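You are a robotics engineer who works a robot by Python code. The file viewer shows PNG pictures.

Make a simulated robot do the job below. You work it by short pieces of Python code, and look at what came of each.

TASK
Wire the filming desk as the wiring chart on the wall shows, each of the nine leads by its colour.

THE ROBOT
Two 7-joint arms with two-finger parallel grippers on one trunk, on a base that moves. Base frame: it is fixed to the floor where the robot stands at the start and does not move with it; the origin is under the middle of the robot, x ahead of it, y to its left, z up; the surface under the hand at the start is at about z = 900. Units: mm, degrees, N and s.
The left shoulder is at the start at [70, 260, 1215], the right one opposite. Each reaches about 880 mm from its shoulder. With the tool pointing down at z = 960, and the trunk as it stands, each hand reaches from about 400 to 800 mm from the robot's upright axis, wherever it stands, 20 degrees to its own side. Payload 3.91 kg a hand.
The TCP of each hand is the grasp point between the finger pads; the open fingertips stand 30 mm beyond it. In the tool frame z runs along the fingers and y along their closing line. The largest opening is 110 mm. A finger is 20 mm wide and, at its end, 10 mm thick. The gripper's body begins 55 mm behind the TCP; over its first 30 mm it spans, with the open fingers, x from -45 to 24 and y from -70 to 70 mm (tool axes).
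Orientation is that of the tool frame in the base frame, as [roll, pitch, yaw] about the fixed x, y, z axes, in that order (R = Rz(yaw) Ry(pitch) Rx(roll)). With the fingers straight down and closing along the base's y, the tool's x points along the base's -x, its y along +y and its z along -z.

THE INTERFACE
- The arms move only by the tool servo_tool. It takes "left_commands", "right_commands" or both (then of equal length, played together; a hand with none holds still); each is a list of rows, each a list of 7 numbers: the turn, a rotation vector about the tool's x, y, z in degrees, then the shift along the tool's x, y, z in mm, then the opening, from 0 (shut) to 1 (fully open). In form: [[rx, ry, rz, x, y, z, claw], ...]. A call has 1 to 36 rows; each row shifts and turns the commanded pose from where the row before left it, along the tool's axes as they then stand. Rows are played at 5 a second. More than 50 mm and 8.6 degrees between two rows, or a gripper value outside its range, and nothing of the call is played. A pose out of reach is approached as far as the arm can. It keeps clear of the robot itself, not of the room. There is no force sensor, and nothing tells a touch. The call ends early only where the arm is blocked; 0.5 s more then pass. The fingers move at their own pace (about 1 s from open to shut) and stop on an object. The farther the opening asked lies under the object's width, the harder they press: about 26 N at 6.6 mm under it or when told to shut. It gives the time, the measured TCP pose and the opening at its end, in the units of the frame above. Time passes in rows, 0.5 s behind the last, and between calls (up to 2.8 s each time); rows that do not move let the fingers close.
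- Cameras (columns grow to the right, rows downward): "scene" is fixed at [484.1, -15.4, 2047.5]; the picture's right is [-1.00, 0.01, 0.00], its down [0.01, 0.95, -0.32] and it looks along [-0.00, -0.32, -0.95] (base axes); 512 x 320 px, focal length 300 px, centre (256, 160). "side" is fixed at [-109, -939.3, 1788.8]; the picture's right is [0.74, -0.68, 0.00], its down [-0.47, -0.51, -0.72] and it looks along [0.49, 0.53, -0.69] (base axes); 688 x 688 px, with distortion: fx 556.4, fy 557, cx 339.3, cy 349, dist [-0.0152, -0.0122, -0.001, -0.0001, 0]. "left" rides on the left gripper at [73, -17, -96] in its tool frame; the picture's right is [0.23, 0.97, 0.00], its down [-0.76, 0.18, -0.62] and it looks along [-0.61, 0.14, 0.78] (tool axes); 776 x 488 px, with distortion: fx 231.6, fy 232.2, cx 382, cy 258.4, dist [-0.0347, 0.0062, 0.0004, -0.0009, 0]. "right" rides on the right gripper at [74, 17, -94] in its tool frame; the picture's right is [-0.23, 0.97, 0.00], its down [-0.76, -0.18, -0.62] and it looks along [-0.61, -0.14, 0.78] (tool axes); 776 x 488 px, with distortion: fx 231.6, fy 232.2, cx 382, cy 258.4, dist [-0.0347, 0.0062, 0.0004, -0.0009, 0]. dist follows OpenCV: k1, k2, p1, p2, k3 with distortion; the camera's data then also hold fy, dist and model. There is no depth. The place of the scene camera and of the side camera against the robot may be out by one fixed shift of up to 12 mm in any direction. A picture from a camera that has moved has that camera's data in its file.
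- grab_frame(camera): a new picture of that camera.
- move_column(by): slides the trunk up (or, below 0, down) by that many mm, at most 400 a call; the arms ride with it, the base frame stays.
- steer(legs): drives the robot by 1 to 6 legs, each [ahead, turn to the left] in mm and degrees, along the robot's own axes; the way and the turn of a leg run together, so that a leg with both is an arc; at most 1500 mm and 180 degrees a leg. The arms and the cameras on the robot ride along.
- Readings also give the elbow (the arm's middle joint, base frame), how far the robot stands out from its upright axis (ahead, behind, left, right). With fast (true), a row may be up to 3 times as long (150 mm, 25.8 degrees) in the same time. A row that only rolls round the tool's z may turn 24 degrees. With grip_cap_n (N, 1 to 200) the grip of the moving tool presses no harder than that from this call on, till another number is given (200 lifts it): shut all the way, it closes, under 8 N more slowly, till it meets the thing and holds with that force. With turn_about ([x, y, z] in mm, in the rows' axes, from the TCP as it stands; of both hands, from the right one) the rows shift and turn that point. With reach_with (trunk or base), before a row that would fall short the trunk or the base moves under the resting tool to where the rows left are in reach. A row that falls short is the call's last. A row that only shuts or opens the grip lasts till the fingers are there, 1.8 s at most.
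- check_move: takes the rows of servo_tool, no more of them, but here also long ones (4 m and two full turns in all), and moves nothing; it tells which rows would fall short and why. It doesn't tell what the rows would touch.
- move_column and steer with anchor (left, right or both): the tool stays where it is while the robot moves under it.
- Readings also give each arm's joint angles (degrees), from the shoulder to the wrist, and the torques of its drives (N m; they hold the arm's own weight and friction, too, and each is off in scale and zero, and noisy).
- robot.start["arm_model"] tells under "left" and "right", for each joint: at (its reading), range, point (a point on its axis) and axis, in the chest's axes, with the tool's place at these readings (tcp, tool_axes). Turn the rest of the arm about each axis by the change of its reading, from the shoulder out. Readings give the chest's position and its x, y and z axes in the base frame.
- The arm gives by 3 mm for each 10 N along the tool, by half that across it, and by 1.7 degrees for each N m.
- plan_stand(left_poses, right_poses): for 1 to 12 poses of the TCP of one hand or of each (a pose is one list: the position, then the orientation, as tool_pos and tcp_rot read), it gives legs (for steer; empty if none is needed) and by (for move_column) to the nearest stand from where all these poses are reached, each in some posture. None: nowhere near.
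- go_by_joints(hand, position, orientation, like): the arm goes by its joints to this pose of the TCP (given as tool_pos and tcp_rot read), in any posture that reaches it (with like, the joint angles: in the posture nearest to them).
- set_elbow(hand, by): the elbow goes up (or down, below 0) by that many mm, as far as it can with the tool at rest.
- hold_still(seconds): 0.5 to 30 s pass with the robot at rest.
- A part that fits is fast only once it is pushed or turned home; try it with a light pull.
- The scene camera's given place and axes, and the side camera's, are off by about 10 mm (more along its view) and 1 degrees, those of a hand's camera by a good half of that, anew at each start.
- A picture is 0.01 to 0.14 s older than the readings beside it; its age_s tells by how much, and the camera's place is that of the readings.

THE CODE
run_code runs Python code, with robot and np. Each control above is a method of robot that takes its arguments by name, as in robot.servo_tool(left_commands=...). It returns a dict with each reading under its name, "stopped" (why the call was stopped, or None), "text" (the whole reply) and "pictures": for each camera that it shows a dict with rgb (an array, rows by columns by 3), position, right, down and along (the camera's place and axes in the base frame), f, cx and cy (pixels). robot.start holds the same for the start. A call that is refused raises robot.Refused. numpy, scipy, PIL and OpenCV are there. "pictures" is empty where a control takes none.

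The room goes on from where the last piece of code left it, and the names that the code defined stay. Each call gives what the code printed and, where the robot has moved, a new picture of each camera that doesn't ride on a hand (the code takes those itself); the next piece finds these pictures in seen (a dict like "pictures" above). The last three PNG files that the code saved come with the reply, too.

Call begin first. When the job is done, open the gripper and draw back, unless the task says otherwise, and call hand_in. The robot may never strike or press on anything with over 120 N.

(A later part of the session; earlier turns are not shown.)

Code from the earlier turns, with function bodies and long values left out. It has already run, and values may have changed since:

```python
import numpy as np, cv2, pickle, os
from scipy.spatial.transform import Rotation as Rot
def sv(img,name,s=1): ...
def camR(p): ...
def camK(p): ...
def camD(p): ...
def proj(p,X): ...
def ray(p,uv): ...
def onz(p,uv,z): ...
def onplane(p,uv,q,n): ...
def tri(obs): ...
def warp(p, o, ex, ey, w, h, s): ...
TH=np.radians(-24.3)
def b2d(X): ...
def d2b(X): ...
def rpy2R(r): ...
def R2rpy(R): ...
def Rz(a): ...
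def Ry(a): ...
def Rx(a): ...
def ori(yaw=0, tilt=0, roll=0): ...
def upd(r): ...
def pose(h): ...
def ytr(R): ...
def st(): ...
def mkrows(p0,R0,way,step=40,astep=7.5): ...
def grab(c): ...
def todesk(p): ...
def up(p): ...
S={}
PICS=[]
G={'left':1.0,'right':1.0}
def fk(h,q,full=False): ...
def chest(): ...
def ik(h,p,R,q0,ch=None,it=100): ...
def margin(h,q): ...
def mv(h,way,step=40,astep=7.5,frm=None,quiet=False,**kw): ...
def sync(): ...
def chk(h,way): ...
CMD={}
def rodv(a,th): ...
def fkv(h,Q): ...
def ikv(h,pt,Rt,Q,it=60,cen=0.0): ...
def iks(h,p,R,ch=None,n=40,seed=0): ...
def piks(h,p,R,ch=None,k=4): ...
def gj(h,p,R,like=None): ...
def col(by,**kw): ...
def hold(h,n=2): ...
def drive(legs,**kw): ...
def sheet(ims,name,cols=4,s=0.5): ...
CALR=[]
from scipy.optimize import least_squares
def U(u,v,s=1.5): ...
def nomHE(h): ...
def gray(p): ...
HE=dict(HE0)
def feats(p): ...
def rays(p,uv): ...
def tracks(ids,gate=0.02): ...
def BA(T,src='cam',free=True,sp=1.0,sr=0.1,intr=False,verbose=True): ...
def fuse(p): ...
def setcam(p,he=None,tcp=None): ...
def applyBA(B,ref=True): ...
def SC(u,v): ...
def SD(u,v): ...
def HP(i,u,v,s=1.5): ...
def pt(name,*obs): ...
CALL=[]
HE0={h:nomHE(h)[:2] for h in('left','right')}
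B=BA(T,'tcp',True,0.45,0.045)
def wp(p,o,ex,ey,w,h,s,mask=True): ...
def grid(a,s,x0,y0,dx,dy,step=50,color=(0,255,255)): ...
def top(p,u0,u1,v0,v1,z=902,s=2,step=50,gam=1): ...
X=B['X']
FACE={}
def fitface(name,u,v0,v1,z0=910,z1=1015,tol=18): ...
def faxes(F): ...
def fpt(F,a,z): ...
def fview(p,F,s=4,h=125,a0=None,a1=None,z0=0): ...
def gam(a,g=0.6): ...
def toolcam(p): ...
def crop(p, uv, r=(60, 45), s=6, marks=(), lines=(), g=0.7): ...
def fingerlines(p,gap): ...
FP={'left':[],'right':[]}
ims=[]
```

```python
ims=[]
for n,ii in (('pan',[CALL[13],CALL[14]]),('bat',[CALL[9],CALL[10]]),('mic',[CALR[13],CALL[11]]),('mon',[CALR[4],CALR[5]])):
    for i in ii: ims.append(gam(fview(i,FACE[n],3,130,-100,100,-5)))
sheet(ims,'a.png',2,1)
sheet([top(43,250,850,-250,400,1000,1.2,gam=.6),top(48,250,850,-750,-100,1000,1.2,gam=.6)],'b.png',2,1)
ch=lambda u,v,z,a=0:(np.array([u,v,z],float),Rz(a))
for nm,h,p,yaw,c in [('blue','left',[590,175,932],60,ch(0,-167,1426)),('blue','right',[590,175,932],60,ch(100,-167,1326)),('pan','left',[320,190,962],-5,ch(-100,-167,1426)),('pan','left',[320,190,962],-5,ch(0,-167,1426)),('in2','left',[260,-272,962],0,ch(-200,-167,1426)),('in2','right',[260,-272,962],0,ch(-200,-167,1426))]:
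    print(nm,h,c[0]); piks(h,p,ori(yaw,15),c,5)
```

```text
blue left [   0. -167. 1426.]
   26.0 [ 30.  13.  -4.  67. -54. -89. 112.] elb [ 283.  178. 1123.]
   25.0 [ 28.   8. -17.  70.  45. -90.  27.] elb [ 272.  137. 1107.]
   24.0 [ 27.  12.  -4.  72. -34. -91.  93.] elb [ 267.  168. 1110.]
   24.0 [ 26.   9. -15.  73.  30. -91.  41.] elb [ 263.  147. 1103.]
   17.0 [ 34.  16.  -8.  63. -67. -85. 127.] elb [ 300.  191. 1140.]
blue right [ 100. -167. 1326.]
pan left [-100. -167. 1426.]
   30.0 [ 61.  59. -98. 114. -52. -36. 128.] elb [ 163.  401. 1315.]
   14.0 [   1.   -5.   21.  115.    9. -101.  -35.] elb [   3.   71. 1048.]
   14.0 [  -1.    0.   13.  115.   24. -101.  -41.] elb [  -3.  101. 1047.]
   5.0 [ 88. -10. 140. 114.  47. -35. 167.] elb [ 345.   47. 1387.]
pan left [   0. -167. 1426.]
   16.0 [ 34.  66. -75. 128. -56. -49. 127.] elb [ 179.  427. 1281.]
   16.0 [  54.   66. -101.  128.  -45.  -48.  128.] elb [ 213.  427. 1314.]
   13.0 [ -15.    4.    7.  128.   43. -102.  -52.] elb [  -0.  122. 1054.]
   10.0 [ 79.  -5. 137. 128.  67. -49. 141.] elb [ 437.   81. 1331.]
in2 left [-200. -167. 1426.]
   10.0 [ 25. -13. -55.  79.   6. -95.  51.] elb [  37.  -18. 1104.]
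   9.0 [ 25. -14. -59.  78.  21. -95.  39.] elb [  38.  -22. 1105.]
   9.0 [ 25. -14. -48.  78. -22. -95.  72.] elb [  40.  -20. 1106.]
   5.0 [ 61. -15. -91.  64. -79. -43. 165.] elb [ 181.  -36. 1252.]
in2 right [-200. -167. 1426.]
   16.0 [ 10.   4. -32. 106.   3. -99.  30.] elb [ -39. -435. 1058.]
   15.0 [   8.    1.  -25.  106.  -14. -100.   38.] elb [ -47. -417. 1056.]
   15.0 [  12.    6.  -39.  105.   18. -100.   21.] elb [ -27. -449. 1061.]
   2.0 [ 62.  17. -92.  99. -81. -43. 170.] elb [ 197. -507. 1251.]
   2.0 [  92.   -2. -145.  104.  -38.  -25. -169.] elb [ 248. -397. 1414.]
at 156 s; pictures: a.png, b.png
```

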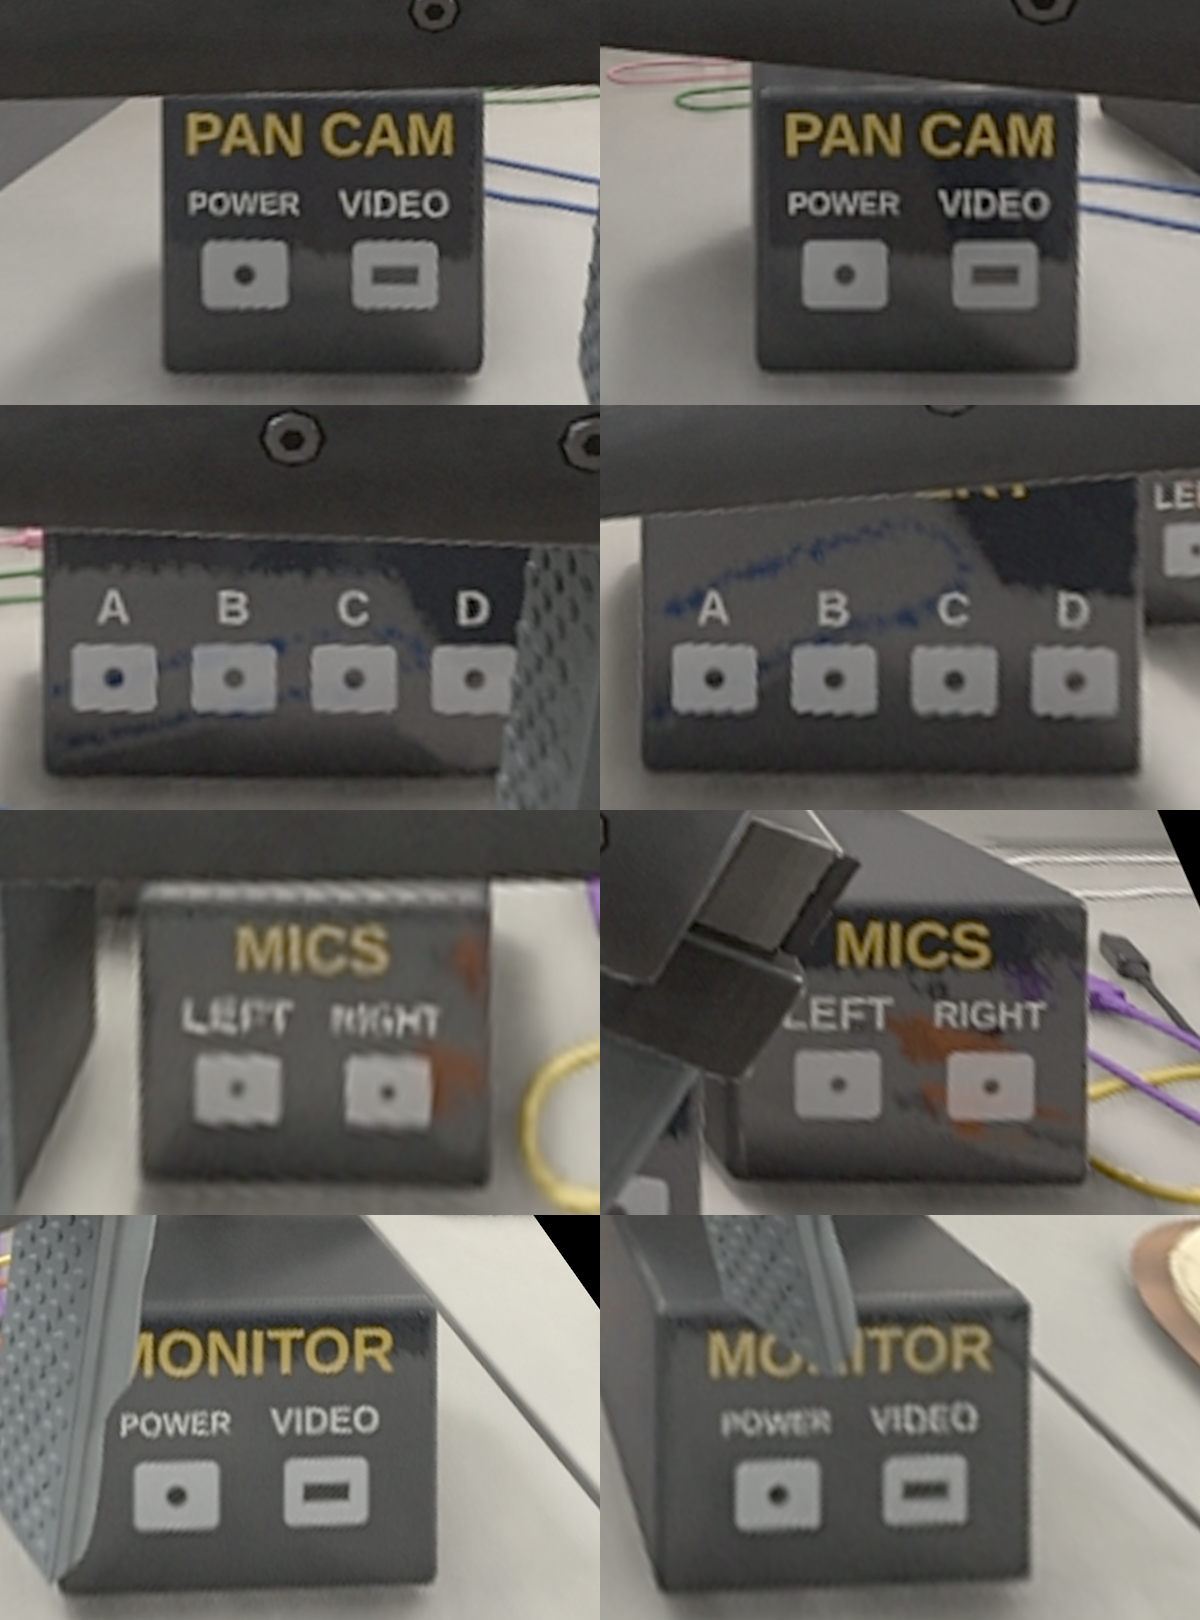

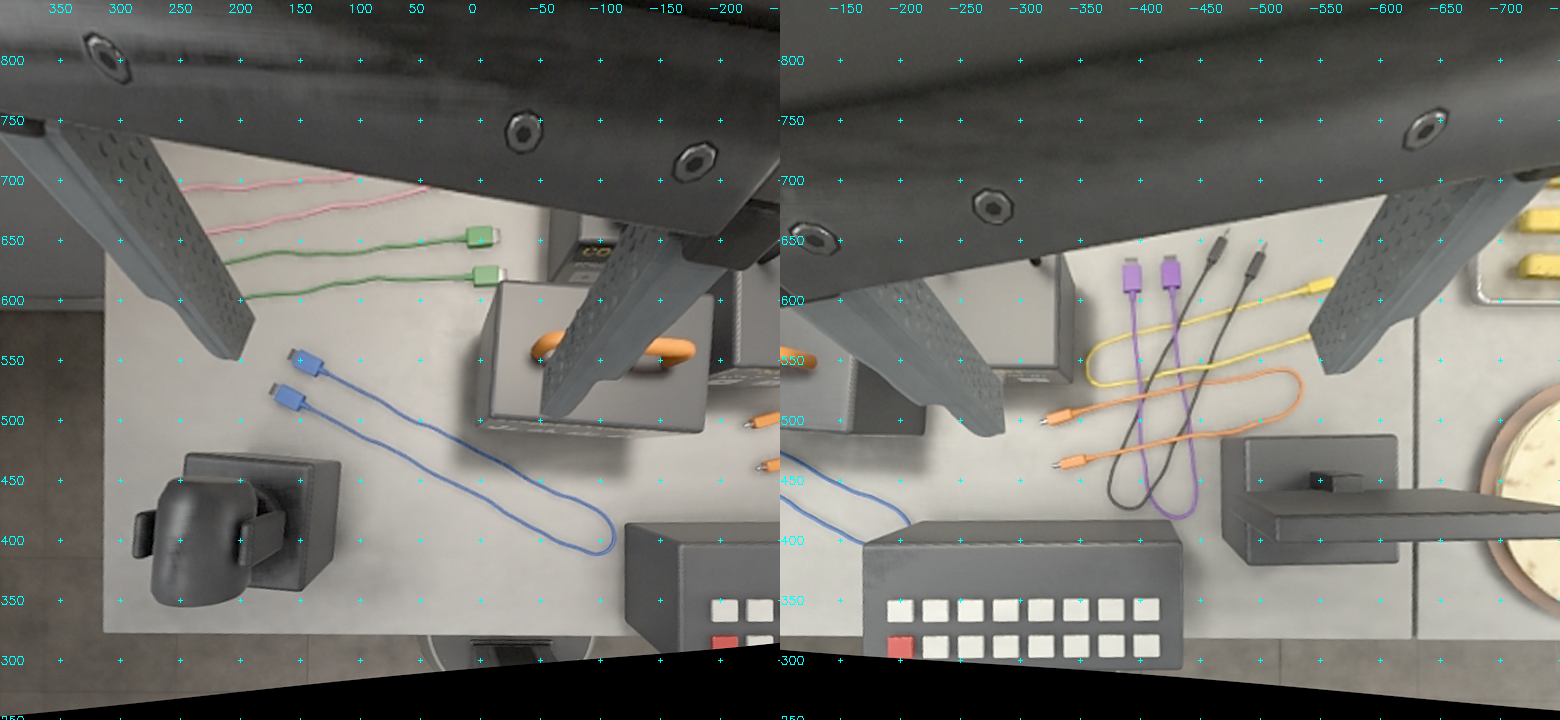

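```python
lib6=r'''
def fbox(F,a0,a1,d0,d1,z0,z1):
    n,r=faxes(F); c=F['c']+r*(a0+a1)/2+n*(d0+d1)/2; c=np.array([c[0],c[1],(z0+z1)/2])
    return (c,Rz(F['yaw']),np.array([(d1-d0)/2,(a1-a0)/2,(z1-z0)/2]))
def abox(u0,u1,v0,v1,z0,z1): return (np.array([u0+u1,v0+v1,z0+z1])/2,np.eye(3),np.array([u1-u0,v1-v0,z1-z0])/2)
def boxes():
    F=FACE
    return {'pan':fbox(F['pan'],-45,61,0,107,900,1000),'panhead':fbox(F['pan'],-34,50,8,98,1000,1092),
    'bat':fbox(F['bat'],-85,80,0,107,900,1021),'bathandle':fbox(F['bat'],-58,53,45,62,1020,1056),
    'mic':fbox(F['mic'],-52,63,0,107,900,1000),'ant':fbox(F['mic'],-38,50,80,100,1000,1078),
    'mon':fbox(F['mon'],-80,44,0,108,900,1000),'screen':fbox(F['mon'],-108,72,28,75,1000,1140),
    'sw':abox(289,397,-437,-171,900,1000),'keys':abox(298,355,-420,-188,1000,1008),
    'cook':fbox(F['cook'],-53,53,0,107,900,1000),'cookhead':fbox(F['cook'],-42,42,8,98,1000,1092),
    'rail':abox(828,850,-700,400,900,952),'wall':abox(955,1200,-2000,2000,0,3000),
    'lamp':(np.array([700,850,1900.]),Rz(45),np.array([430,700,450.]))}
def sdf(P,b):
    q=np.abs((P-b[0])@b[1])-b[2]; return np.linalg.norm(np.maximum(q,0),axis=-1)+np.minimum(q.max(-1),0)
def boxpts(x0,x1,y0,y1,z0,z1,s=10):
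    g=[np.linspace(a,b,max(2,int(np.ceil((b-a)/s))+1)) for a,b in((x0,x1),(y0,y1),(z0,z1))]
    return np.stack(np.meshgrid(*g),-1).reshape(-1,3)
def grippts(h,gap):
    g=gap/2; P=[];r=[];nm=[]
    def add(n,p,rr=0): p=np.array(p,float).reshape(-1,3); P.append(p); r.append(np.full(len(p),rr,float)); nm.extend([n]*len(p))
    for s in(1,-1):
        m=np.array([1,s,1])
        add('finger',boxpts(-10,10,g,g+10,10,30)*m); add('finger',boxpts(-10,10,g,g+15,-20,10)*m); add('finger',boxpts(-11,11,g,g+21,-48,-20)*m); add('mount',boxpts(-15,15,g,g+26,-75,-48)*m)
    add('body',boxpts(-26,26,-70,70,-125,-55)); add('bump',boxpts(-45,-26,-40,40,-135,-55))
    t=HE0[h][0]; add('camera',t+np.array([5,0,-8]),26); add('camera',t*[.75,.8,0]+[0,0,-135],14)
    add('wrist',[[0,0,-150],[0,0,-190]],52)
    return np.concatenate(P),np.concatenate(r),nm
def clear(h,p,R,gap,q=None,ch=None,skip=(),k=3):
    P,r,nm=grippts(h,gap); P=P@R.T+np.array(p,float)
    if q is not None:
        cp,cR=ch if ch is not None else chest(); pts=fk(h,q,True)[2]@cR.T+cp
        L=np.linspace(0,1,8)[:,None]
        A=np.r_[pts[1]+L*(pts[3]-pts[1]),pts[3]+L*(pts[4]-pts[3]),[pts[3],pts[4],pts[5]]]
        P=np.r_[P,A]; r=np.r_[r,[65]*8,[58]*8,85,70,60]; nm=nm+['upper']*8+['fore']*8+['elbow','j5','j6']
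    out=[]
    for n,b in boxes().items():
        if n in skip: continue
        d=sdf(P,b)-r; i=d.argmin(); out.append((round(float(d[i])),n,nm[i]))
    out.sort(); return out[:k]
def pathclear(h,way,gap=None,frm=None,skip=()):
    p,R=frm if frm is not None else CMD[h]; gap=G[h]*110 if gap is None else gap
    q=np.array(S[h+'_joint angles']); res=[]
    for w in way:
        p1=p if w[0] is None else np.array(w[0],float); R1=R if (len(w)<2 or w[1] is None) else w[1]
        if len(w)>2 and w[2] is not None: g1=w[2]*110
        else: g1=gap
        rv=Rot.from_matrix(R.T@R1).as_rotvec(); n=int(max(1,np.linalg.norm(p1-p)/15,np.degrees(np.linalg.norm(rv))/8)); best=(999,)
        for s in np.linspace(0,1,n+1)[1:]:
            pp=p+s*(p1-p); RR=R@Rot.from_rotvec(rv*s).as_matrix()
            q2,ok=ik(h,pp,RR,q,None,15)
            if ok:q=q2
            c=clear(h,pp,RR,max(gap,g1),q if ok else None,skip=skip,k=1)[0]
            if c<best: best=c
        res.append(best); p,R,gap=p1,R1,g1
    return res
def ch(u,v,z,a=0): return (np.array([u,v,z],float),Rz(a))
def opts(h,p,R,c,gap=35,k=4):
    for o in iks(h,p,R,c)[:k]: print('  ',np.round(o[0]),np.round(o[1]).astype(int),'elb',np.round(o[2]).astype(int),clear(h,p,R,gap,o[1],c,k=2))
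'''
open('lib6.py','w').write(lib6); exec(lib6)
FACE['cook']=dict(c=np.array([651,-122,900.]),yaw=-1.,w=106)
p=PICS[FP['left'][0]]
sv(top(p,480,680,80,280,906,5,step=20),'a.png')
for c in [ch(-40,-167,1426),ch(-80,-167,1426),ch(-110,-167,1426)]:
    print('left',c[0]); opts('left',[585,172,932],ori(60,15),c)
for c in [ch(0,-167,1426,30),ch(0,-167,1426,45),ch(0,-167,1326,25)]:
    print('right',c[0]); opts('right',[585,172,932],ori(60,15),c)
```

```text
left [ -40. -167. 1426.]
   33.0 [ 38  15 -12  57 -50 -82 112] elb [ 278  183 1153] [(-11, 'panhead', 'fore'), (36, 'pan', 'body')]
   29.0 [ 33   6 -13  61  33 -86  35] elb [ 259  125 1125] [(-6, 'panhead', 'fore'), (36, 'pan', 'body')]
   22.0 [ 43  18 -21  51 -62 -75 128] elb [ 297  198 1177] [(6, 'panhead', 'fore'), (36, 'pan', 'body')]
   10.0 [  80   18 -133   57  -50    1 -162] elb [ 388  187 1342] [(36, 'pan', 'body'), (40, 'panhead', 'body')]
left [ -80. -167. 1426.]
   37.0 [ 46  14 -19  42 -39 -75 104] elb [ 275  173 1188] [(-3, 'panhead', 'j5'), (36, 'pan', 'body')]
   34.0 [ 51  16 -30  36 -50 -66 119] elb [ 293  180 1215] [(18, 'panhead', 'j5'), (36, 'pan', 'body')]
   29.0 [ 40   6 -11  49  13 -81  53] elb [ 253  128 1155] [(-20, 'panhead', 'j5'), (36, 'pan', 'body')]
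   23.0 [ 43   0  -5  42  40 -75  24] elb [ 270   93 1170] [(15, 'panhead', 'j5'), (36, 'pan', 'body')]
left [-110. -167. 1426.]
   29.0 [ 48   6 -12  33   3 -74  61] elb [ 260  126 1196] [(-18, 'panhead', 'j5'), (36, 'pan', 'body')]
   29.0 [ 50   9 -17  31 -17 -72  82] elb [ 267  145 1208] [(-14, 'panhead', 'j5'), (36, 'pan', 'body')]
   25.0 [ 49   2  -7  30  20 -71  44] elb [ 266  106 1202] [(-3, 'panhead', 'j5'), (36, 'pan', 'body')]
   11.0 [ 71   0 136  20  34  36 -79] elb [ 312  112 1285] [(36, 'pan', 'body'), (37, 'panhead', 'j5')]
right [   0. -167. 1426.]
   7.0 [ 52 -16 -19  21 -14 -59   8] elb [ 397 -108 1227] [(36, 'pan', 'body'), (40, 'panhead', 'body')]
right [   0. -167. 1426.]
   33.0 [  70   14 -102   52  -51  -11  113] elb [ 523  -97 1292] [(36, 'pan', 'body'), (40, 'panhead', 'body')]
   29.0 [ 41   6 -21  52 -51 -66  51] elb [ 447 -132 1162] [(35, 'bathandle', 'fore'), (36, 'pan', 'body')]
   26.0 [ 61  14 -77  49 -58 -26  96] elb [ 514 -113 1253] [(36, 'pan', 'body'), (40, 'panhead', 'body')]
   24.0 [ 51  12 -47  48 -60 -47  76] elb [ 489 -126 1207] [(36, 'pan', 'body'), (40, 'panhead', 'body')]
right [   0. -167. 1326.]
   5.0 [ 59 -18 -23  29 -38 -69  31] elb [ 410 -124 1164] [(35, 'bathandle', 'fore'), (36, 'pan', 'body')]
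at 156 s; pictures: a.png
```

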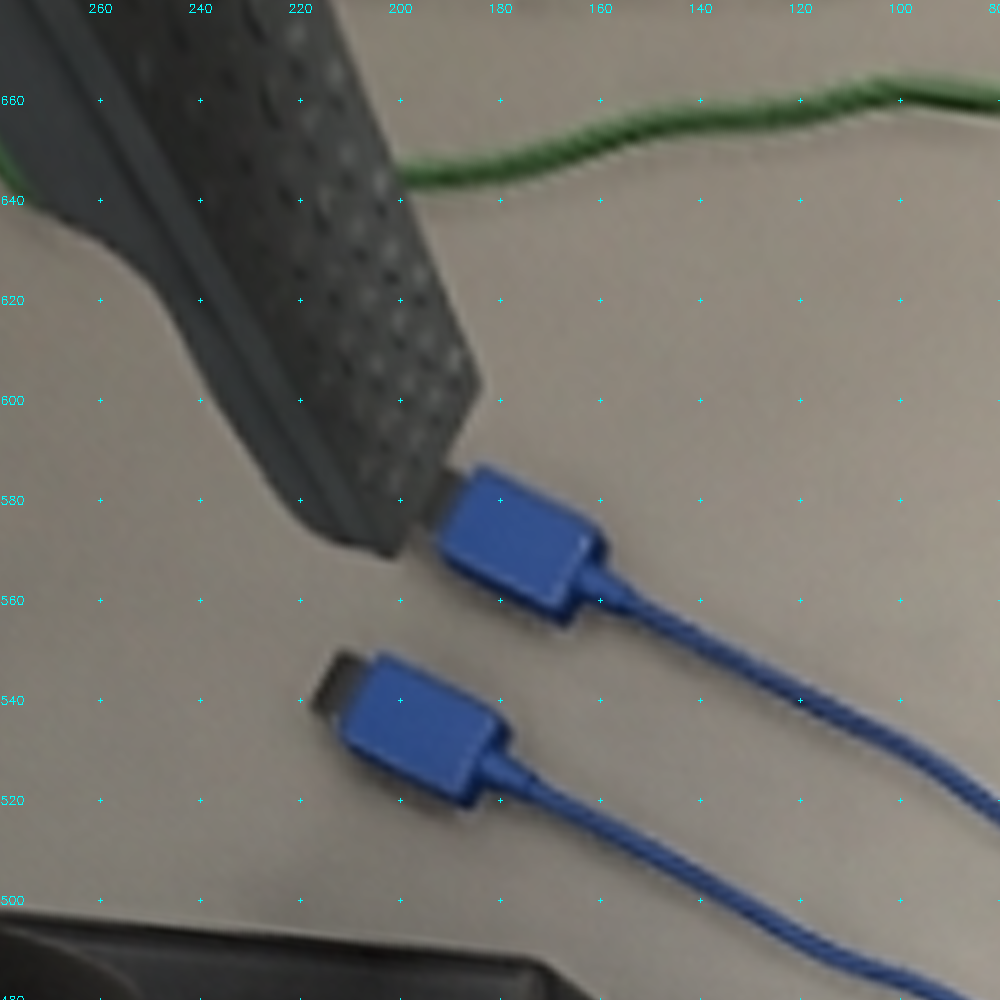

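```python
def adapt(h,al=0.5):
    p,R=pose(h); p0,R0=CMD[h]
    CMD[h]=(p0+al*(p-p0),Rot.from_rotvec(al*Rot.from_matrix(R@R0.T).as_rotvec()).as_matrix()@R0)
def settle(t=1.0): upd(robot.hold_still(seconds=t))
def drive(legs,**kw):
    r=upd(robot.steer(legs=[[float(a),float(b)] for a,b in legs],**kw)); s=r['stopped']; settle(1.5); sync()
    b=S['robot x, y, heading']; print('base',np.round(b2d([b[0],b[1],0])[:2]),round(b[2]-np.degrees(TH),1),s)
def col(by,**kw):
    r=upd(robot.move_column(by=float(by),**kw)); s=r['stopped']; settle(1.0); sync(); print('col',S['chest position'][2],s)
def elbow(h,by):
    r=upd(robot.set_elbow(hand=h,by=float(by))); print('elbow',np.round(b2d(S[h+'_elbow'])),S[h+'_joint angles'],r['stopped'])
def base():
    b=S['robot x, y, heading']; return np.r_[b2d([b[0],b[1],0])[:2],b[2]-np.degrees(TH)]
def rel2base(p,yaw=0,tilt=0):
    b=base(); return np.array([b[0],b[1],0])+Rz(b[2])@np.array(p,float), ori(yaw+b[2],tilt)
def go(h,way,minclear=12,skip=(),al=0.4,**kw):
    if not isinstance(way,list): way=[way]
    pc=pathclear(h,way,skip=skip)
    if min(c[0] for c in pc)<minclear: print('NOT MOVED, clearance',pc); return False
    W=[];p,R=CMD[h]
    for w in way:
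        p=p if w[0] is None else w[0]; R=R if (len(w)<2 or w[1] is None) else w[1]; W.append((p,R))
    t=chk(h,W)
    if not t.startswith('every'): print('NOT MOVED',t); return False
    ok=mv(h,way,**kw)
    if ok and al: adapt(h,al)
    return ok
sync()
go('right',[([620,-430,1200],ori(20,0)),([480,-520,1260],ori(10,5))])
go('left',[([520,100,1180],ori(0,10))])
drive([[-80,0]])
print(chk('left',[([520,170,1100],ori(30,10)),([530,190,1000],ori(61,15))]))
go('left',[([540,130,1100],ori(10,15))]); st()
elbow('left',-150)
print(chk('left',[([520,170,1100],ori(30,10)),([530,190,1000],ori(61,15))]))
```

```text
right at [ 481.1 -520.5 1262.4] err [ 1.1 -0.5  2.4] [-0.5 -0.1  0.1] gap 109.8
left at [ 518.9   99.1 1180.9] err [-1.1 -0.9  0.9] [ 0. -0. -0.] gap 109.6
base [ -72. -168.] 0.0 None
left hand would fall short: row 2 (row 2: joint 5, 7 at its end (1 is at the shoulder); short by 46.0 mm and 15.0 degrees; another posture of the arm reaches the last pose; with reach_with the robot looks for a place from which the rows are in reach)
left at [ 541.3  129.2 1098. ] err [ 1.3 -0.8 -2. ] [ 0.1  0.  -0.3] gap 109.6
left [ 541.3  129.2 1098. ] ytr [ 9.7 15.   0.1] gap 109.6 q [95.3, 33.5, -116.4, 88.3, -60.3, -8.5, 154.5] elb [ 326.  277. 1447.]
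right [ 402.6 -521.  1261.2] ytr [ 9.9  5.1 -0.2] gap 109.8 q [123.5, 49.6, -119.9, 117.3, -74.5, 12.9, 144.8] elb [ 222. -697. 1563.]
base [ -72. -168.] 0.0 chest z 1431.3 t 164.9 None
elbow [ 310.  287. 1355.] [75.2, 35.8, -77.2, 83.1, -83.3, -24.6, 143.1] None
left hand would fall short: row 2 (row 2: joint 5, 7 at its end (1 is at the shoulder); short by 48.0 mm and 15.0 degrees; another posture of the arm reaches the last pose; with reach_with the robot looks for a place from which the rows are in reach)
at 166 s; pictures: scene, side
```

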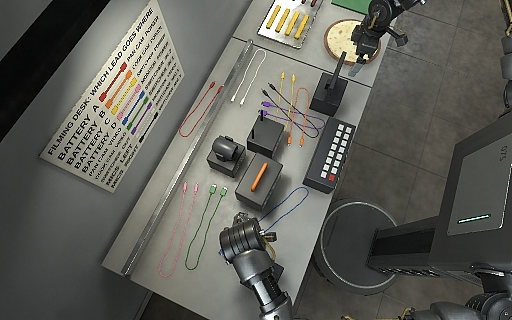

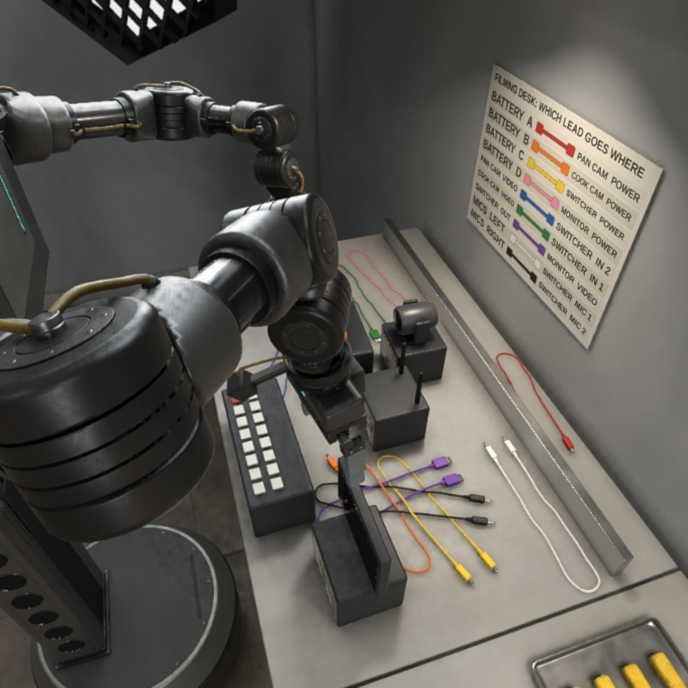

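```python
def meas(h):
    p=grab(h); return fuse(p),p
go('left',[([470,50,1060],ori(-10,0),0.2),([420,40,990],ori(-10,0),0.2),([420,40,942],None,0.2)])
log=[]
for k in range(16):
    p0,R0=CMD['left']; mv('left',(p0+[0,0,-1],),quiet=True)
    (pp,RR),pic=meas('left'); log.append(np.r_[CMD['left'][0][2],pp-CMD['left'][0],pose('left')[0][2]-CMD['left'][0][2]])
    print(np.round(log[-1],1),S['left_joint torques'])
    if k>4 and log[-1][3]-np.mean([l[3] for l in log[:4]])>2.5: break
mv('left',(CMD['left'][0]+[0,0,20],))
```

```text
left at [419.7  41.5 944.8] err [-0.3  1.5  2.8] [-0.1 -0.3 -0. ] gap 21.8
[9.421e+02 4.000e-01 4.000e-01 3.000e-01 7.000e-01] [21.93, 0.7, 6.43, 1.87, 0.1, -0.12, 0.04]
[9.411e+02 4.000e-01 4.000e-01 1.300e+00 1.700e+00] [22.68, 0.66, 6.23, 1.91, 0.04, -0.11, 0.08]
[ 9.401e+02 -4.000e-01  2.000e-01  1.600e+00  1.700e+00] [22.29, 0.36, 6.53, 1.5, 0.1, -0.14, 0.06]
[ 9.391e+02 -8.000e-01 -7.000e-01  1.100e+00  1.400e+00] [22.31, 0.31, 6.59, 2.31, -0.02, -0.21, 0.13]
[ 9.381e+02 -7.000e-01  4.000e-01 -0.000e+00 -2.000e-01] [22.25, 0.52, 6.36, 2.12, 0.11, -0.14, 0.06]
[ 9.371e+02 -7.000e-01  4.000e-01  1.000e+00  8.000e-01] [22.27, 0.25, 6.0, 1.98, 0.13, -0.06, 0.04]
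[ 9.361e+02  4.000e-01 -1.000e-01  2.000e+00  2.100e+00] [22.7, 0.54, 6.43, 2.03, 0.12, -0.08, 0.08]
[ 9.351e+02 -6.000e-01  1.000e-01  1.500e+00  1.500e+00] [22.59, 0.13, 6.34, 1.73, 0.12, -0.11, 0.05]
[ 9.341e+02 -4.000e-01  1.000e+00  1.900e+00  1.800e+00] [21.99, 1.65, 6.16, 2.29, 0.13, -0.13, 0.07]
left at [420.1  42.6 936. ] err [0.2 2.  2.9] [-0.  -0.2 -0. ] gap 21.8
[9.331e+02 5.000e-01 1.400e+00 2.800e+00 2.900e+00] [22.44, 0.42, 5.89, 1.77, 0.1, -0.06, 0.05]
[ 9.321e+02 -3.000e-01  6.000e-01  8.000e-01  6.000e-01] [21.95, 0.39, 6.43, 2.16, 0.13, 0.02, 0.03]
[ 9.311e+02 -6.000e-01  3.000e-01  6.000e-01  3.000e-01] [22.43, 0.55, 5.82, 1.88, 0.1, -0.15, 0.1]
[ 9.301e+02 -4.000e-01 -1.000e-01  1.600e+00  1.500e+00] [22.18, 0.48, 6.1, 2.13, 0.1, -0.13, 0.05]
[ 9.291e+02 -4.000e-01 -1.000e-01  2.600e+00  2.500e+00] [22.33, 0.68, 6.38, 2.4, 0.03, -0.06, 0.09]
[ 9.281e+02 -4.000e-01 -9.000e-01  1.700e+00  1.400e+00] [21.86, 0.47, 6.19, 2.17, 0.02, -0.12, 0.08]
[ 9.271e+02 -4.000e-01 -9.000e-01  2.700e+00  2.400e+00] [21.09, 0.17, 5.92, 1.68, 0.12, -0.06, 0.05]
left at [419.5  43.1 950.1] err [-0.3  2.5  3. ] [-0.  -0.2 -0. ] gap 21.9
at 177 s; pictures: scene, side
```

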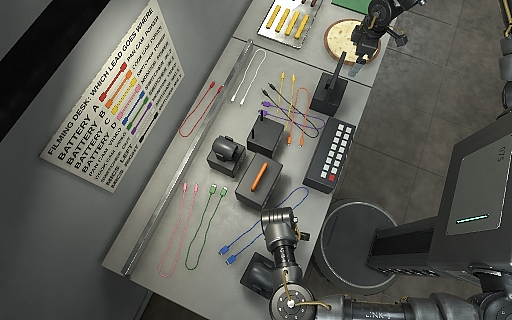

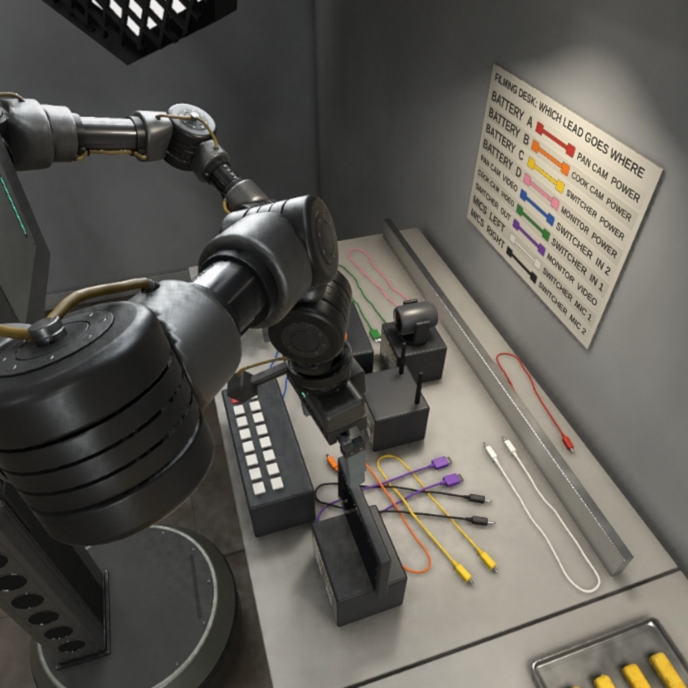

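```python
lib7=r'''
SC_=3.0
def gmask(p):
    h=p['cam']; c=toolcam(p); m=np.full((488,776),255,np.uint8); g=p['gap']/2
    body={'right':[(0,0),(0,75),(160,215),(190,228),(175,250),(222,300),(217,315),(250,350),(275,355),(392,330),(742,272),(868,265),(940,160),(930,152),(950,135),(1050,0)],
          'left':[(180,0),(232,75),(240,95),(236,105),(312,212),(425,226),(782,272),(880,305),(900,305),(930,262),(970,210),(945,180),(945,165),(930,148),(960,125),(1058,0)]}[h]
    cv2.fillPoly(m,[np.round([U(*q) for q in body]).astype(np.int32)],0)
    for s in(1,-1):
        for bx in ((-10,10,g,g+10,10,30),(-10,10,g,g+14,-5,12),(-11,11,g,g+19,-50,-5),(-13,13,g,g+22,-60,-42)):
            P=boxpts(*bx,s=100)*[1,s,1]; cv2.fillConvexPoly(m,cv2.convexHull(np.round(proj(c,P)).astype(np.int32)),0)
    return cv2.erode(m,np.ones((3,3),np.uint8))
def frect(c,F,img,interp=cv2.INTER_CUBIC):
    a0,a1,z0,z1=F['rng']; n,r=faxes(F)
    i,j=np.meshgrid(np.arange(int((a1-a0)*SC_)),np.arange(int((z1-z0)*SC_)))
    X=fpt(F,a0,z1)+i[...,None]/SC_*r+j[...,None]/SC_*np.array([0,0,-1.])
    uv=np.nan_to_num(proj(c,X),nan=-100).astype(np.float32)
    return cv2.remap(img,uv[...,0],uv[...,1],interp)
def tex2face(F,ij):
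    a0,a1,z0,z1=F['rng']; ij=np.asarray(ij,float); return np.stack([a0+ij[...,0]/SC_,z1-ij[...,1]/SC_],-1)
def face3d(F,az):
    n,r=faxes(F); az=np.asarray(az,float); return F['c']+az[...,:1]*r+az[...,1:]*np.array([0,0,1.])
def mktex(F,ids):
    A=[];W=[]
    for i in ids:
        p=PICS[i]; c=setcam(p); a=frect(c,F,gray(p).astype(np.float32)); m=frect(c,F,gmask(p),cv2.INTER_NEAREST)>0
        if m.mean()<0.1: continue
        a=np.sqrt(np.maximum(a,0)); lo,hi=np.percentile(a[m],[25,93]); A.append(np.where(m,(a-lo)/(hi-lo),np.nan))
    T=np.nanmedian(np.array(A),0); F['texok']=np.isfinite(T); F['tex']=np.nan_to_num(T).astype(np.float32)
    mkpatches(F)
def mkpatches(F,R=16):
    T=cv2.GaussianBlur(F['tex'],(0,0),1.5); e=cv2.cornerMinEigenVal(T,21,3)
    ok=cv2.erode(F['texok'].astype(np.uint8),np.ones((2*R+1,2*R+1),np.uint8),borderValue=0)>0
    e[~ok]=0; pts=[]; th=e.max()*0.12
    while len(pts)<150:
        j,i=np.unravel_index(e.argmax(),e.shape)
        if e[j,i]<th: break
        pts.append((i,j)); cv2.circle(e,(int(i),int(j)),17,0,-1)
    F['pts']=pts
def matches(p,c,F,S_=12,R=16,th=0.85):
    a=np.sqrt(np.maximum(frect(c,F,gray(p).astype(np.float32)),0)); m=frect(c,F,gmask(p),cv2.INTER_NEAREST)
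    pad=R+S_; a=cv2.copyMakeBorder(cv2.GaussianBlur(a,(0,0),1),pad,pad,pad,pad,cv2.BORDER_REPLICATE); T=cv2.GaussianBlur(F['tex'],(0,0),1)
    out=[]
    for i,j in F['pts']:
        if m[j-R:j+R+1,i-R:i+R+1].min()==0: continue
        cc=cv2.matchTemplate(a[j:j+2*pad+1,i:i+2*pad+1],T[j-R:j+R+1,i-R:i+R+1],cv2.TM_CCOEFF_NORMED)
        y,x=np.unravel_index(cc.argmax(),cc.shape)
        if cc[y,x]<th or min(x,y)==0 or max(x,y)==2*S_: continue
        w=cc[y-1:y+2,x-1:x+2].astype(float); g=np.array([w[1,2]-w[1,0],w[2,1]-w[0,1]])/2
        H=np.array([[w[1,2]+w[1,0]-2*w[1,1],(w[2,2]+w[0,0]-w[0,2]-w[2,0])/4],[0,w[2,1]+w[0,1]-2*w[1,1]]]); H[1,0]=H[0,1]
        if np.linalg.eigvalsh(H).max()>-2e-4: continue
        d=np.clip(-np.linalg.solve(H,g),-1,1)+[x-S_,y-S_]
        out.append((tex2face(F,(i,j)),proj(c,face3d(F,tex2face(F,np.array([i,j])+d)))))
    return out
def localize(p,F,sp=0.7,sr=0.06,S_=12,verbose=False,init=None):
    # TCP pose (in the frame where the face is as in F) from the picture
    tp,tR=fuse(p); he=HE[p['cam']]; x=np.zeros(6)
    if init is not None: x[:3]=init
    f=lambda x:setcam(p,he,(tp+x[:3],Rot.from_rotvec(np.radians(x[3:])).as_matrix()@tR))
    n=0; rms=np.nan; sd=np.full(3,sp)
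    for it in range(2):
        M=matches(p,f(x),F,S_ if it==0 else 4)
        if len(M)<2: break
        X=face3d(F,[m[0] for m in M]); uv=np.array([m[1] for m in M]); sg=0.12*max(1,np.sqrt(len(M)/10))
        def res(x,k):
            e=(proj(f(x),X)-uv)/sg; s=np.linalg.norm(e,axis=1)+1e-9; w=np.sqrt(np.log1p(s*s/k)*k)/s
            return np.r_[(e*w[:,None]).ravel(),x[:3]/sp,x[3:]/sr]
        if it==0: x=least_squares(res,x,args=(60,)).x
        r=least_squares(res,x,args=(3,)); x=r.x; n=len(M); rms=np.median(np.linalg.norm(proj(f(x),X)-uv,axis=1))
        sd=np.sqrt(np.diag(np.linalg.inv(r.jac.T@r.jac)))[:3]
    if verbose: print('loc n',n,'med',round(rms,2),'d',np.round(x[:3],2),np.round(x[3:],2),'sd',np.round(sd,2))
    return dict(p=tp+x[:3],R=Rot.from_rotvec(np.radians(x[3:])).as_matrix()@tR,n=n,rms=rms,x=x,sd=sd,cam=f(x),M=M)
'''
open('lib7.py','w').write(lib7); exec(lib7)
np.set_printoptions(suppress=True,linewidth=160)
FACE['sw']['rng']=(-120,143,12,97); FACE['pan']['rng']=(-44,60,12,97); FACE['bat']['rng']=(-84,79,12,116); FACE['mon']['rng']=(-79,43,12,97); FACE['mic']['rng']=(-51,62,12,97)
ids=list(range(len(PICS)-16,len(PICS)))
Fb=dict(FACE['bat']); mktex(Fb,ids[:1]); print(len(Fb['pts']))
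for i,l in zip(ids,log):
    L=localize(PICS[i],Fb,1.0); print(round(l[0],1),'read',np.round(fuse(PICS[i])[0],1),'vis',np.round(L['p'],2),L['n'],round(L['rms'],2),np.round(L['sd'],2))
sv(up(PICS[ids[-1]]),'a.png',1.5)
```

```text
18
942.1 read [420.3  41.  942.4] vis [420.27  41.03 942.39] 18 0.01 [0.24 0.14 0.13]
941.1 read [420.3  41.  942.4] vis [420.17  40.93 942.1 ] 18 0.02 [0.24 0.14 0.13]
940.1 read [419.5  40.8 941.7] vis [420.27  40.98 941.11] 18 0.05 [0.24 0.14 0.13]
939.1 read [419.1  39.9 940.3] vis [420.02  40.58 939.28] 16 0.04 [0.25 0.14 0.13]
938.1 read [419.2  41.  938.1] vis [419.61  40.29 938.32] 16 0.07 [0.25 0.14 0.13]
937.1 read [419.2  41.  938.1] vis [419.57  40.31 937.95] 16 0.06 [0.25 0.15 0.13]
936.1 read [420.3  40.5 938.1] vis [420.31  40.26 936.97] 17 0.05 [0.24 0.14 0.13]
935.1 read [419.3  40.7 936.7] vis [420.19  40.12 935.78] 17 0.05 [0.24 0.14 0.13]
934.1 read [419.5  41.6 936. ] vis [420.29  40.75 935.49] 17 0.04 [0.24 0.13 0.13]
933.1 read [420.4  42.  935.9] vis [420.31  41.1  934.33] 16 0.06 [0.24 0.14 0.13]
932.1 read [419.6  41.2 932.9] vis [419.87  40.79 932.91] 13 0.07 [0.25 0.15 0.13]
931.1 read [419.3  40.9 931.7] vis [419.82  40.56 932.  ] 13 0.07 [0.25 0.15 0.13]
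930.1 read [419.5  40.5 931.7] vis [419.7   40.32 930.84] 13 0.05 [0.25 0.14 0.13]
929.1 read [419.5  40.5 931.7] vis [419.62  40.31 930.49] 13 0.08 [0.25 0.15 0.13]
928.1 read [419.5  39.7 929.8] vis [419.35  40.37 929.31] 12 0.06 [0.25 0.15 0.13]
927.1 read [419.5  39.7 929.8] vis [418.96  40.12 929.27] 10 0.07 [0.26 0.16 0.14]
at 177 s; pictures: a.png
```

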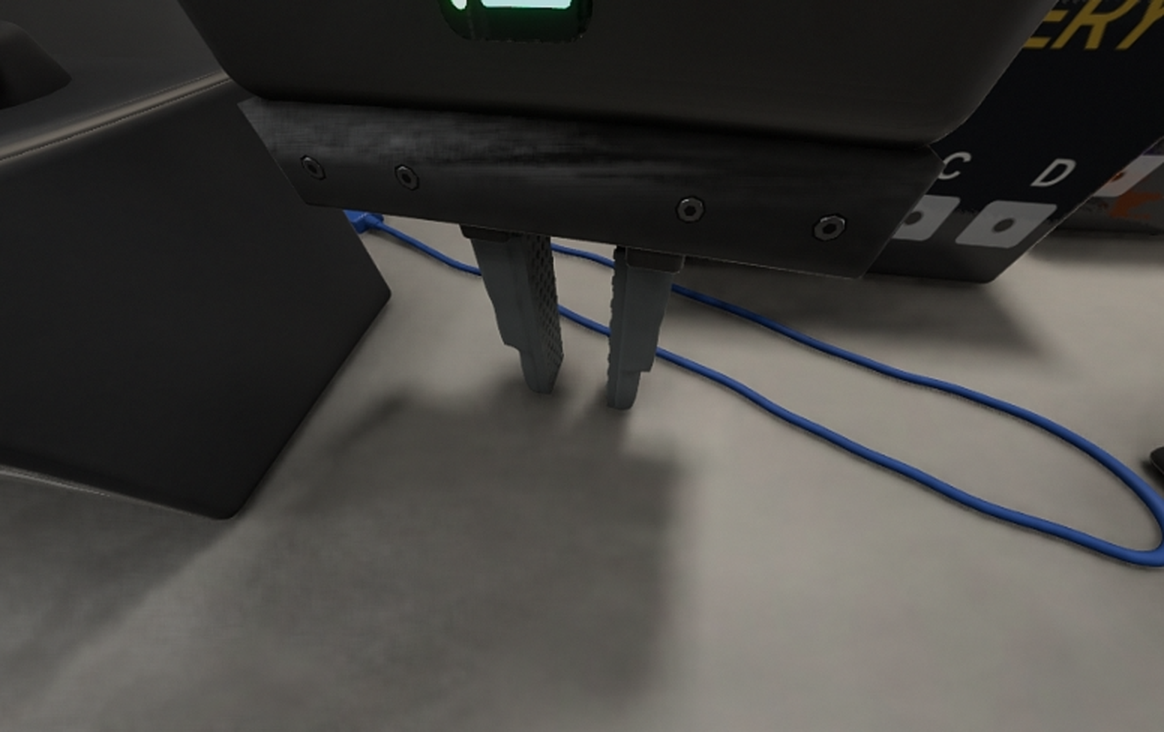

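```python
def tipto(c,yaw,tilt,h=0.0,roll=0):
    # TCP pose with the fingertips' middle over c=(u,v) and their lowest edge h above the desk
    R=ori(yaw,tilt,roll); t=np.radians(abs(tilt))
    low=max((R@np.array([sx*10,sy*15*(roll!=0),30.]))[2]*-1 for sx in(1,-1) for sy in (1,-1))
    z=900+h+low; zt=R[:,2]; s=(z-906)/(-zt[2]) if h<8 else 26
    return np.array([c[0]-zt[0]*s,c[1]-zt[1]*s,z]),R
p,R=tipto((534.5,196),-119,0,45)
go('left',[([470,60,1060],ori(-30,0),0.3),([540,130,1060],ori(-119,0)),([p[0],p[1],1060],R),(p,R)]); st()
a=grab('left'); sv(up(a),'a.png',1.5); sv(top(a,490,620,140,270,906,6,step=10),'b.png')
```

```text
NOT MOVED, clearance [(24, 'panhead', 'body'), (24, 'panhead', 'body'), (23, 'panhead', 'body'), (1, 'panhead', 'body')]
left [419.5  43.1 950.1] ytr [-10.    0.3   0. ] gap 21.9 q [74.4, 26.4, -109.0, 88.9, -63.4, -13.6, 141.7] elb [ 331.  231. 1321.]
right [ 401.8 -521.  1262.6] ytr [ 9.9  5.1 -0.2] gap 109.8 q [124.2, 49.5, -120.0, 117.1, -74.7, 13.6, 144.6] elb [ 224. -702. 1565.]
base [ -72. -168.] 0.0 chest z 1426.7 t 177.4 None
at 177 s; pictures: a.png, b.png
```

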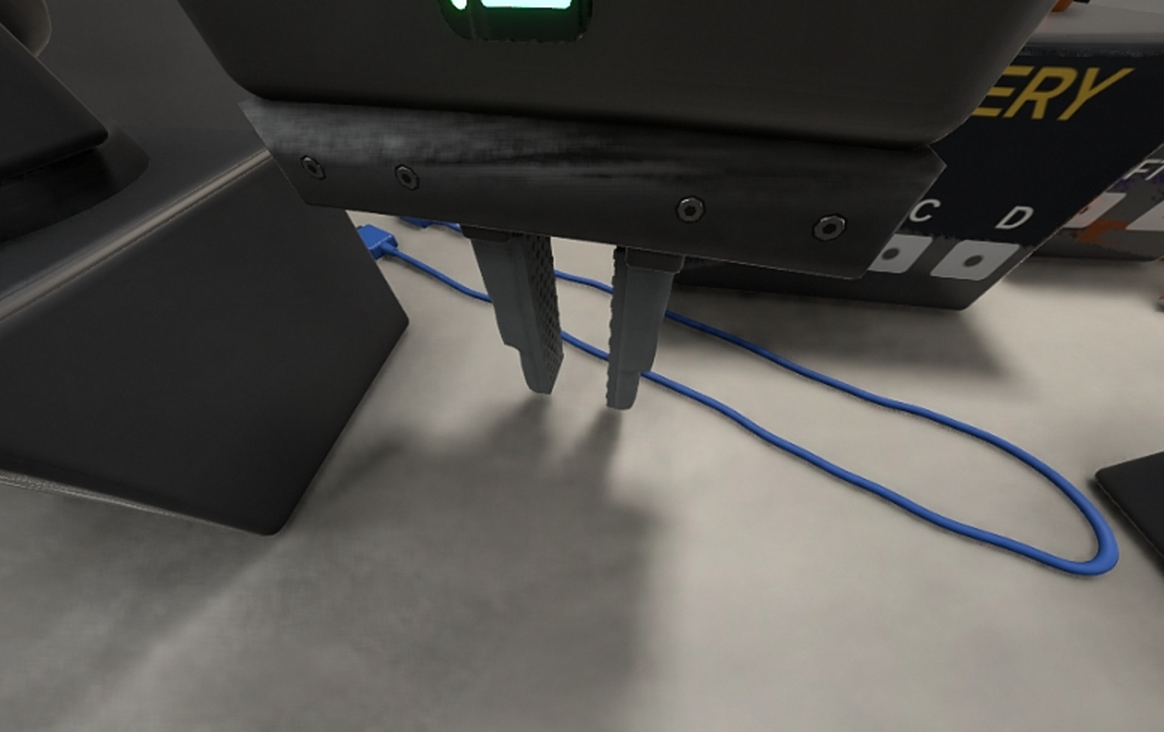

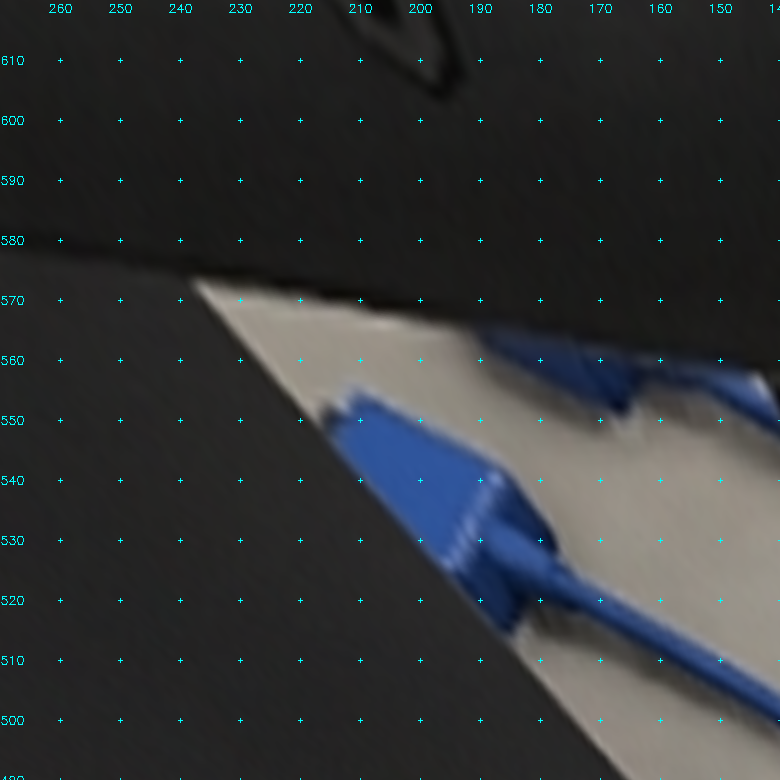

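```python
p,R=tipto((534.5,196),-119,22,45); p0,_=tipto((534.5,196),-119,22,0)
print(clear('left',p,R,33),clear('left',p0,R,33))
ok=go('left',[([470,60,1060],ori(-30,0),0.3),([560,130,1060],ori(-119,10)),([p[0]+5,p[1],1040],R),(p,R)],minclear=10); st()
if ok:
    a=grab('left'); sv(up(a),'a.png',1.5); sv(top(a,490,620,140,270,906,6,step=10),'b.png')
```

```text
[(15, 'panhead', 'body'), (33, 'pan', 'body'), (177, 'bat', 'bump')] [(6, 'pan', 'body'), (17, 'panhead', 'body'), (176, 'bat', 'bump')]
left at [539.1 205.1 978.6] err [-0.1  0.6  2. ] [-0.2  0.2 -0. ] gap 33.0
left [539.1 205.1 978.6] ytr [-119.    22.3   -0.1] gap 33.0 q [76.4, 19.1, -141.1, 25.4, -44.7, 61.5, 0.7] elb [ 338.  193. 1325.]
right [ 402.3 -520.5 1262.7] ytr [ 9.9  5.1 -0.3] gap 109.8 q [123.6, 49.5, -120.1, 117.3, -74.3, 12.9, 144.7] elb [ 221. -697. 1568.]
base [ -72. -168.] 0.0 chest z 1431.5 t 181.9 None
at 182 s; pictures: scene, side, a.png, b.png
```

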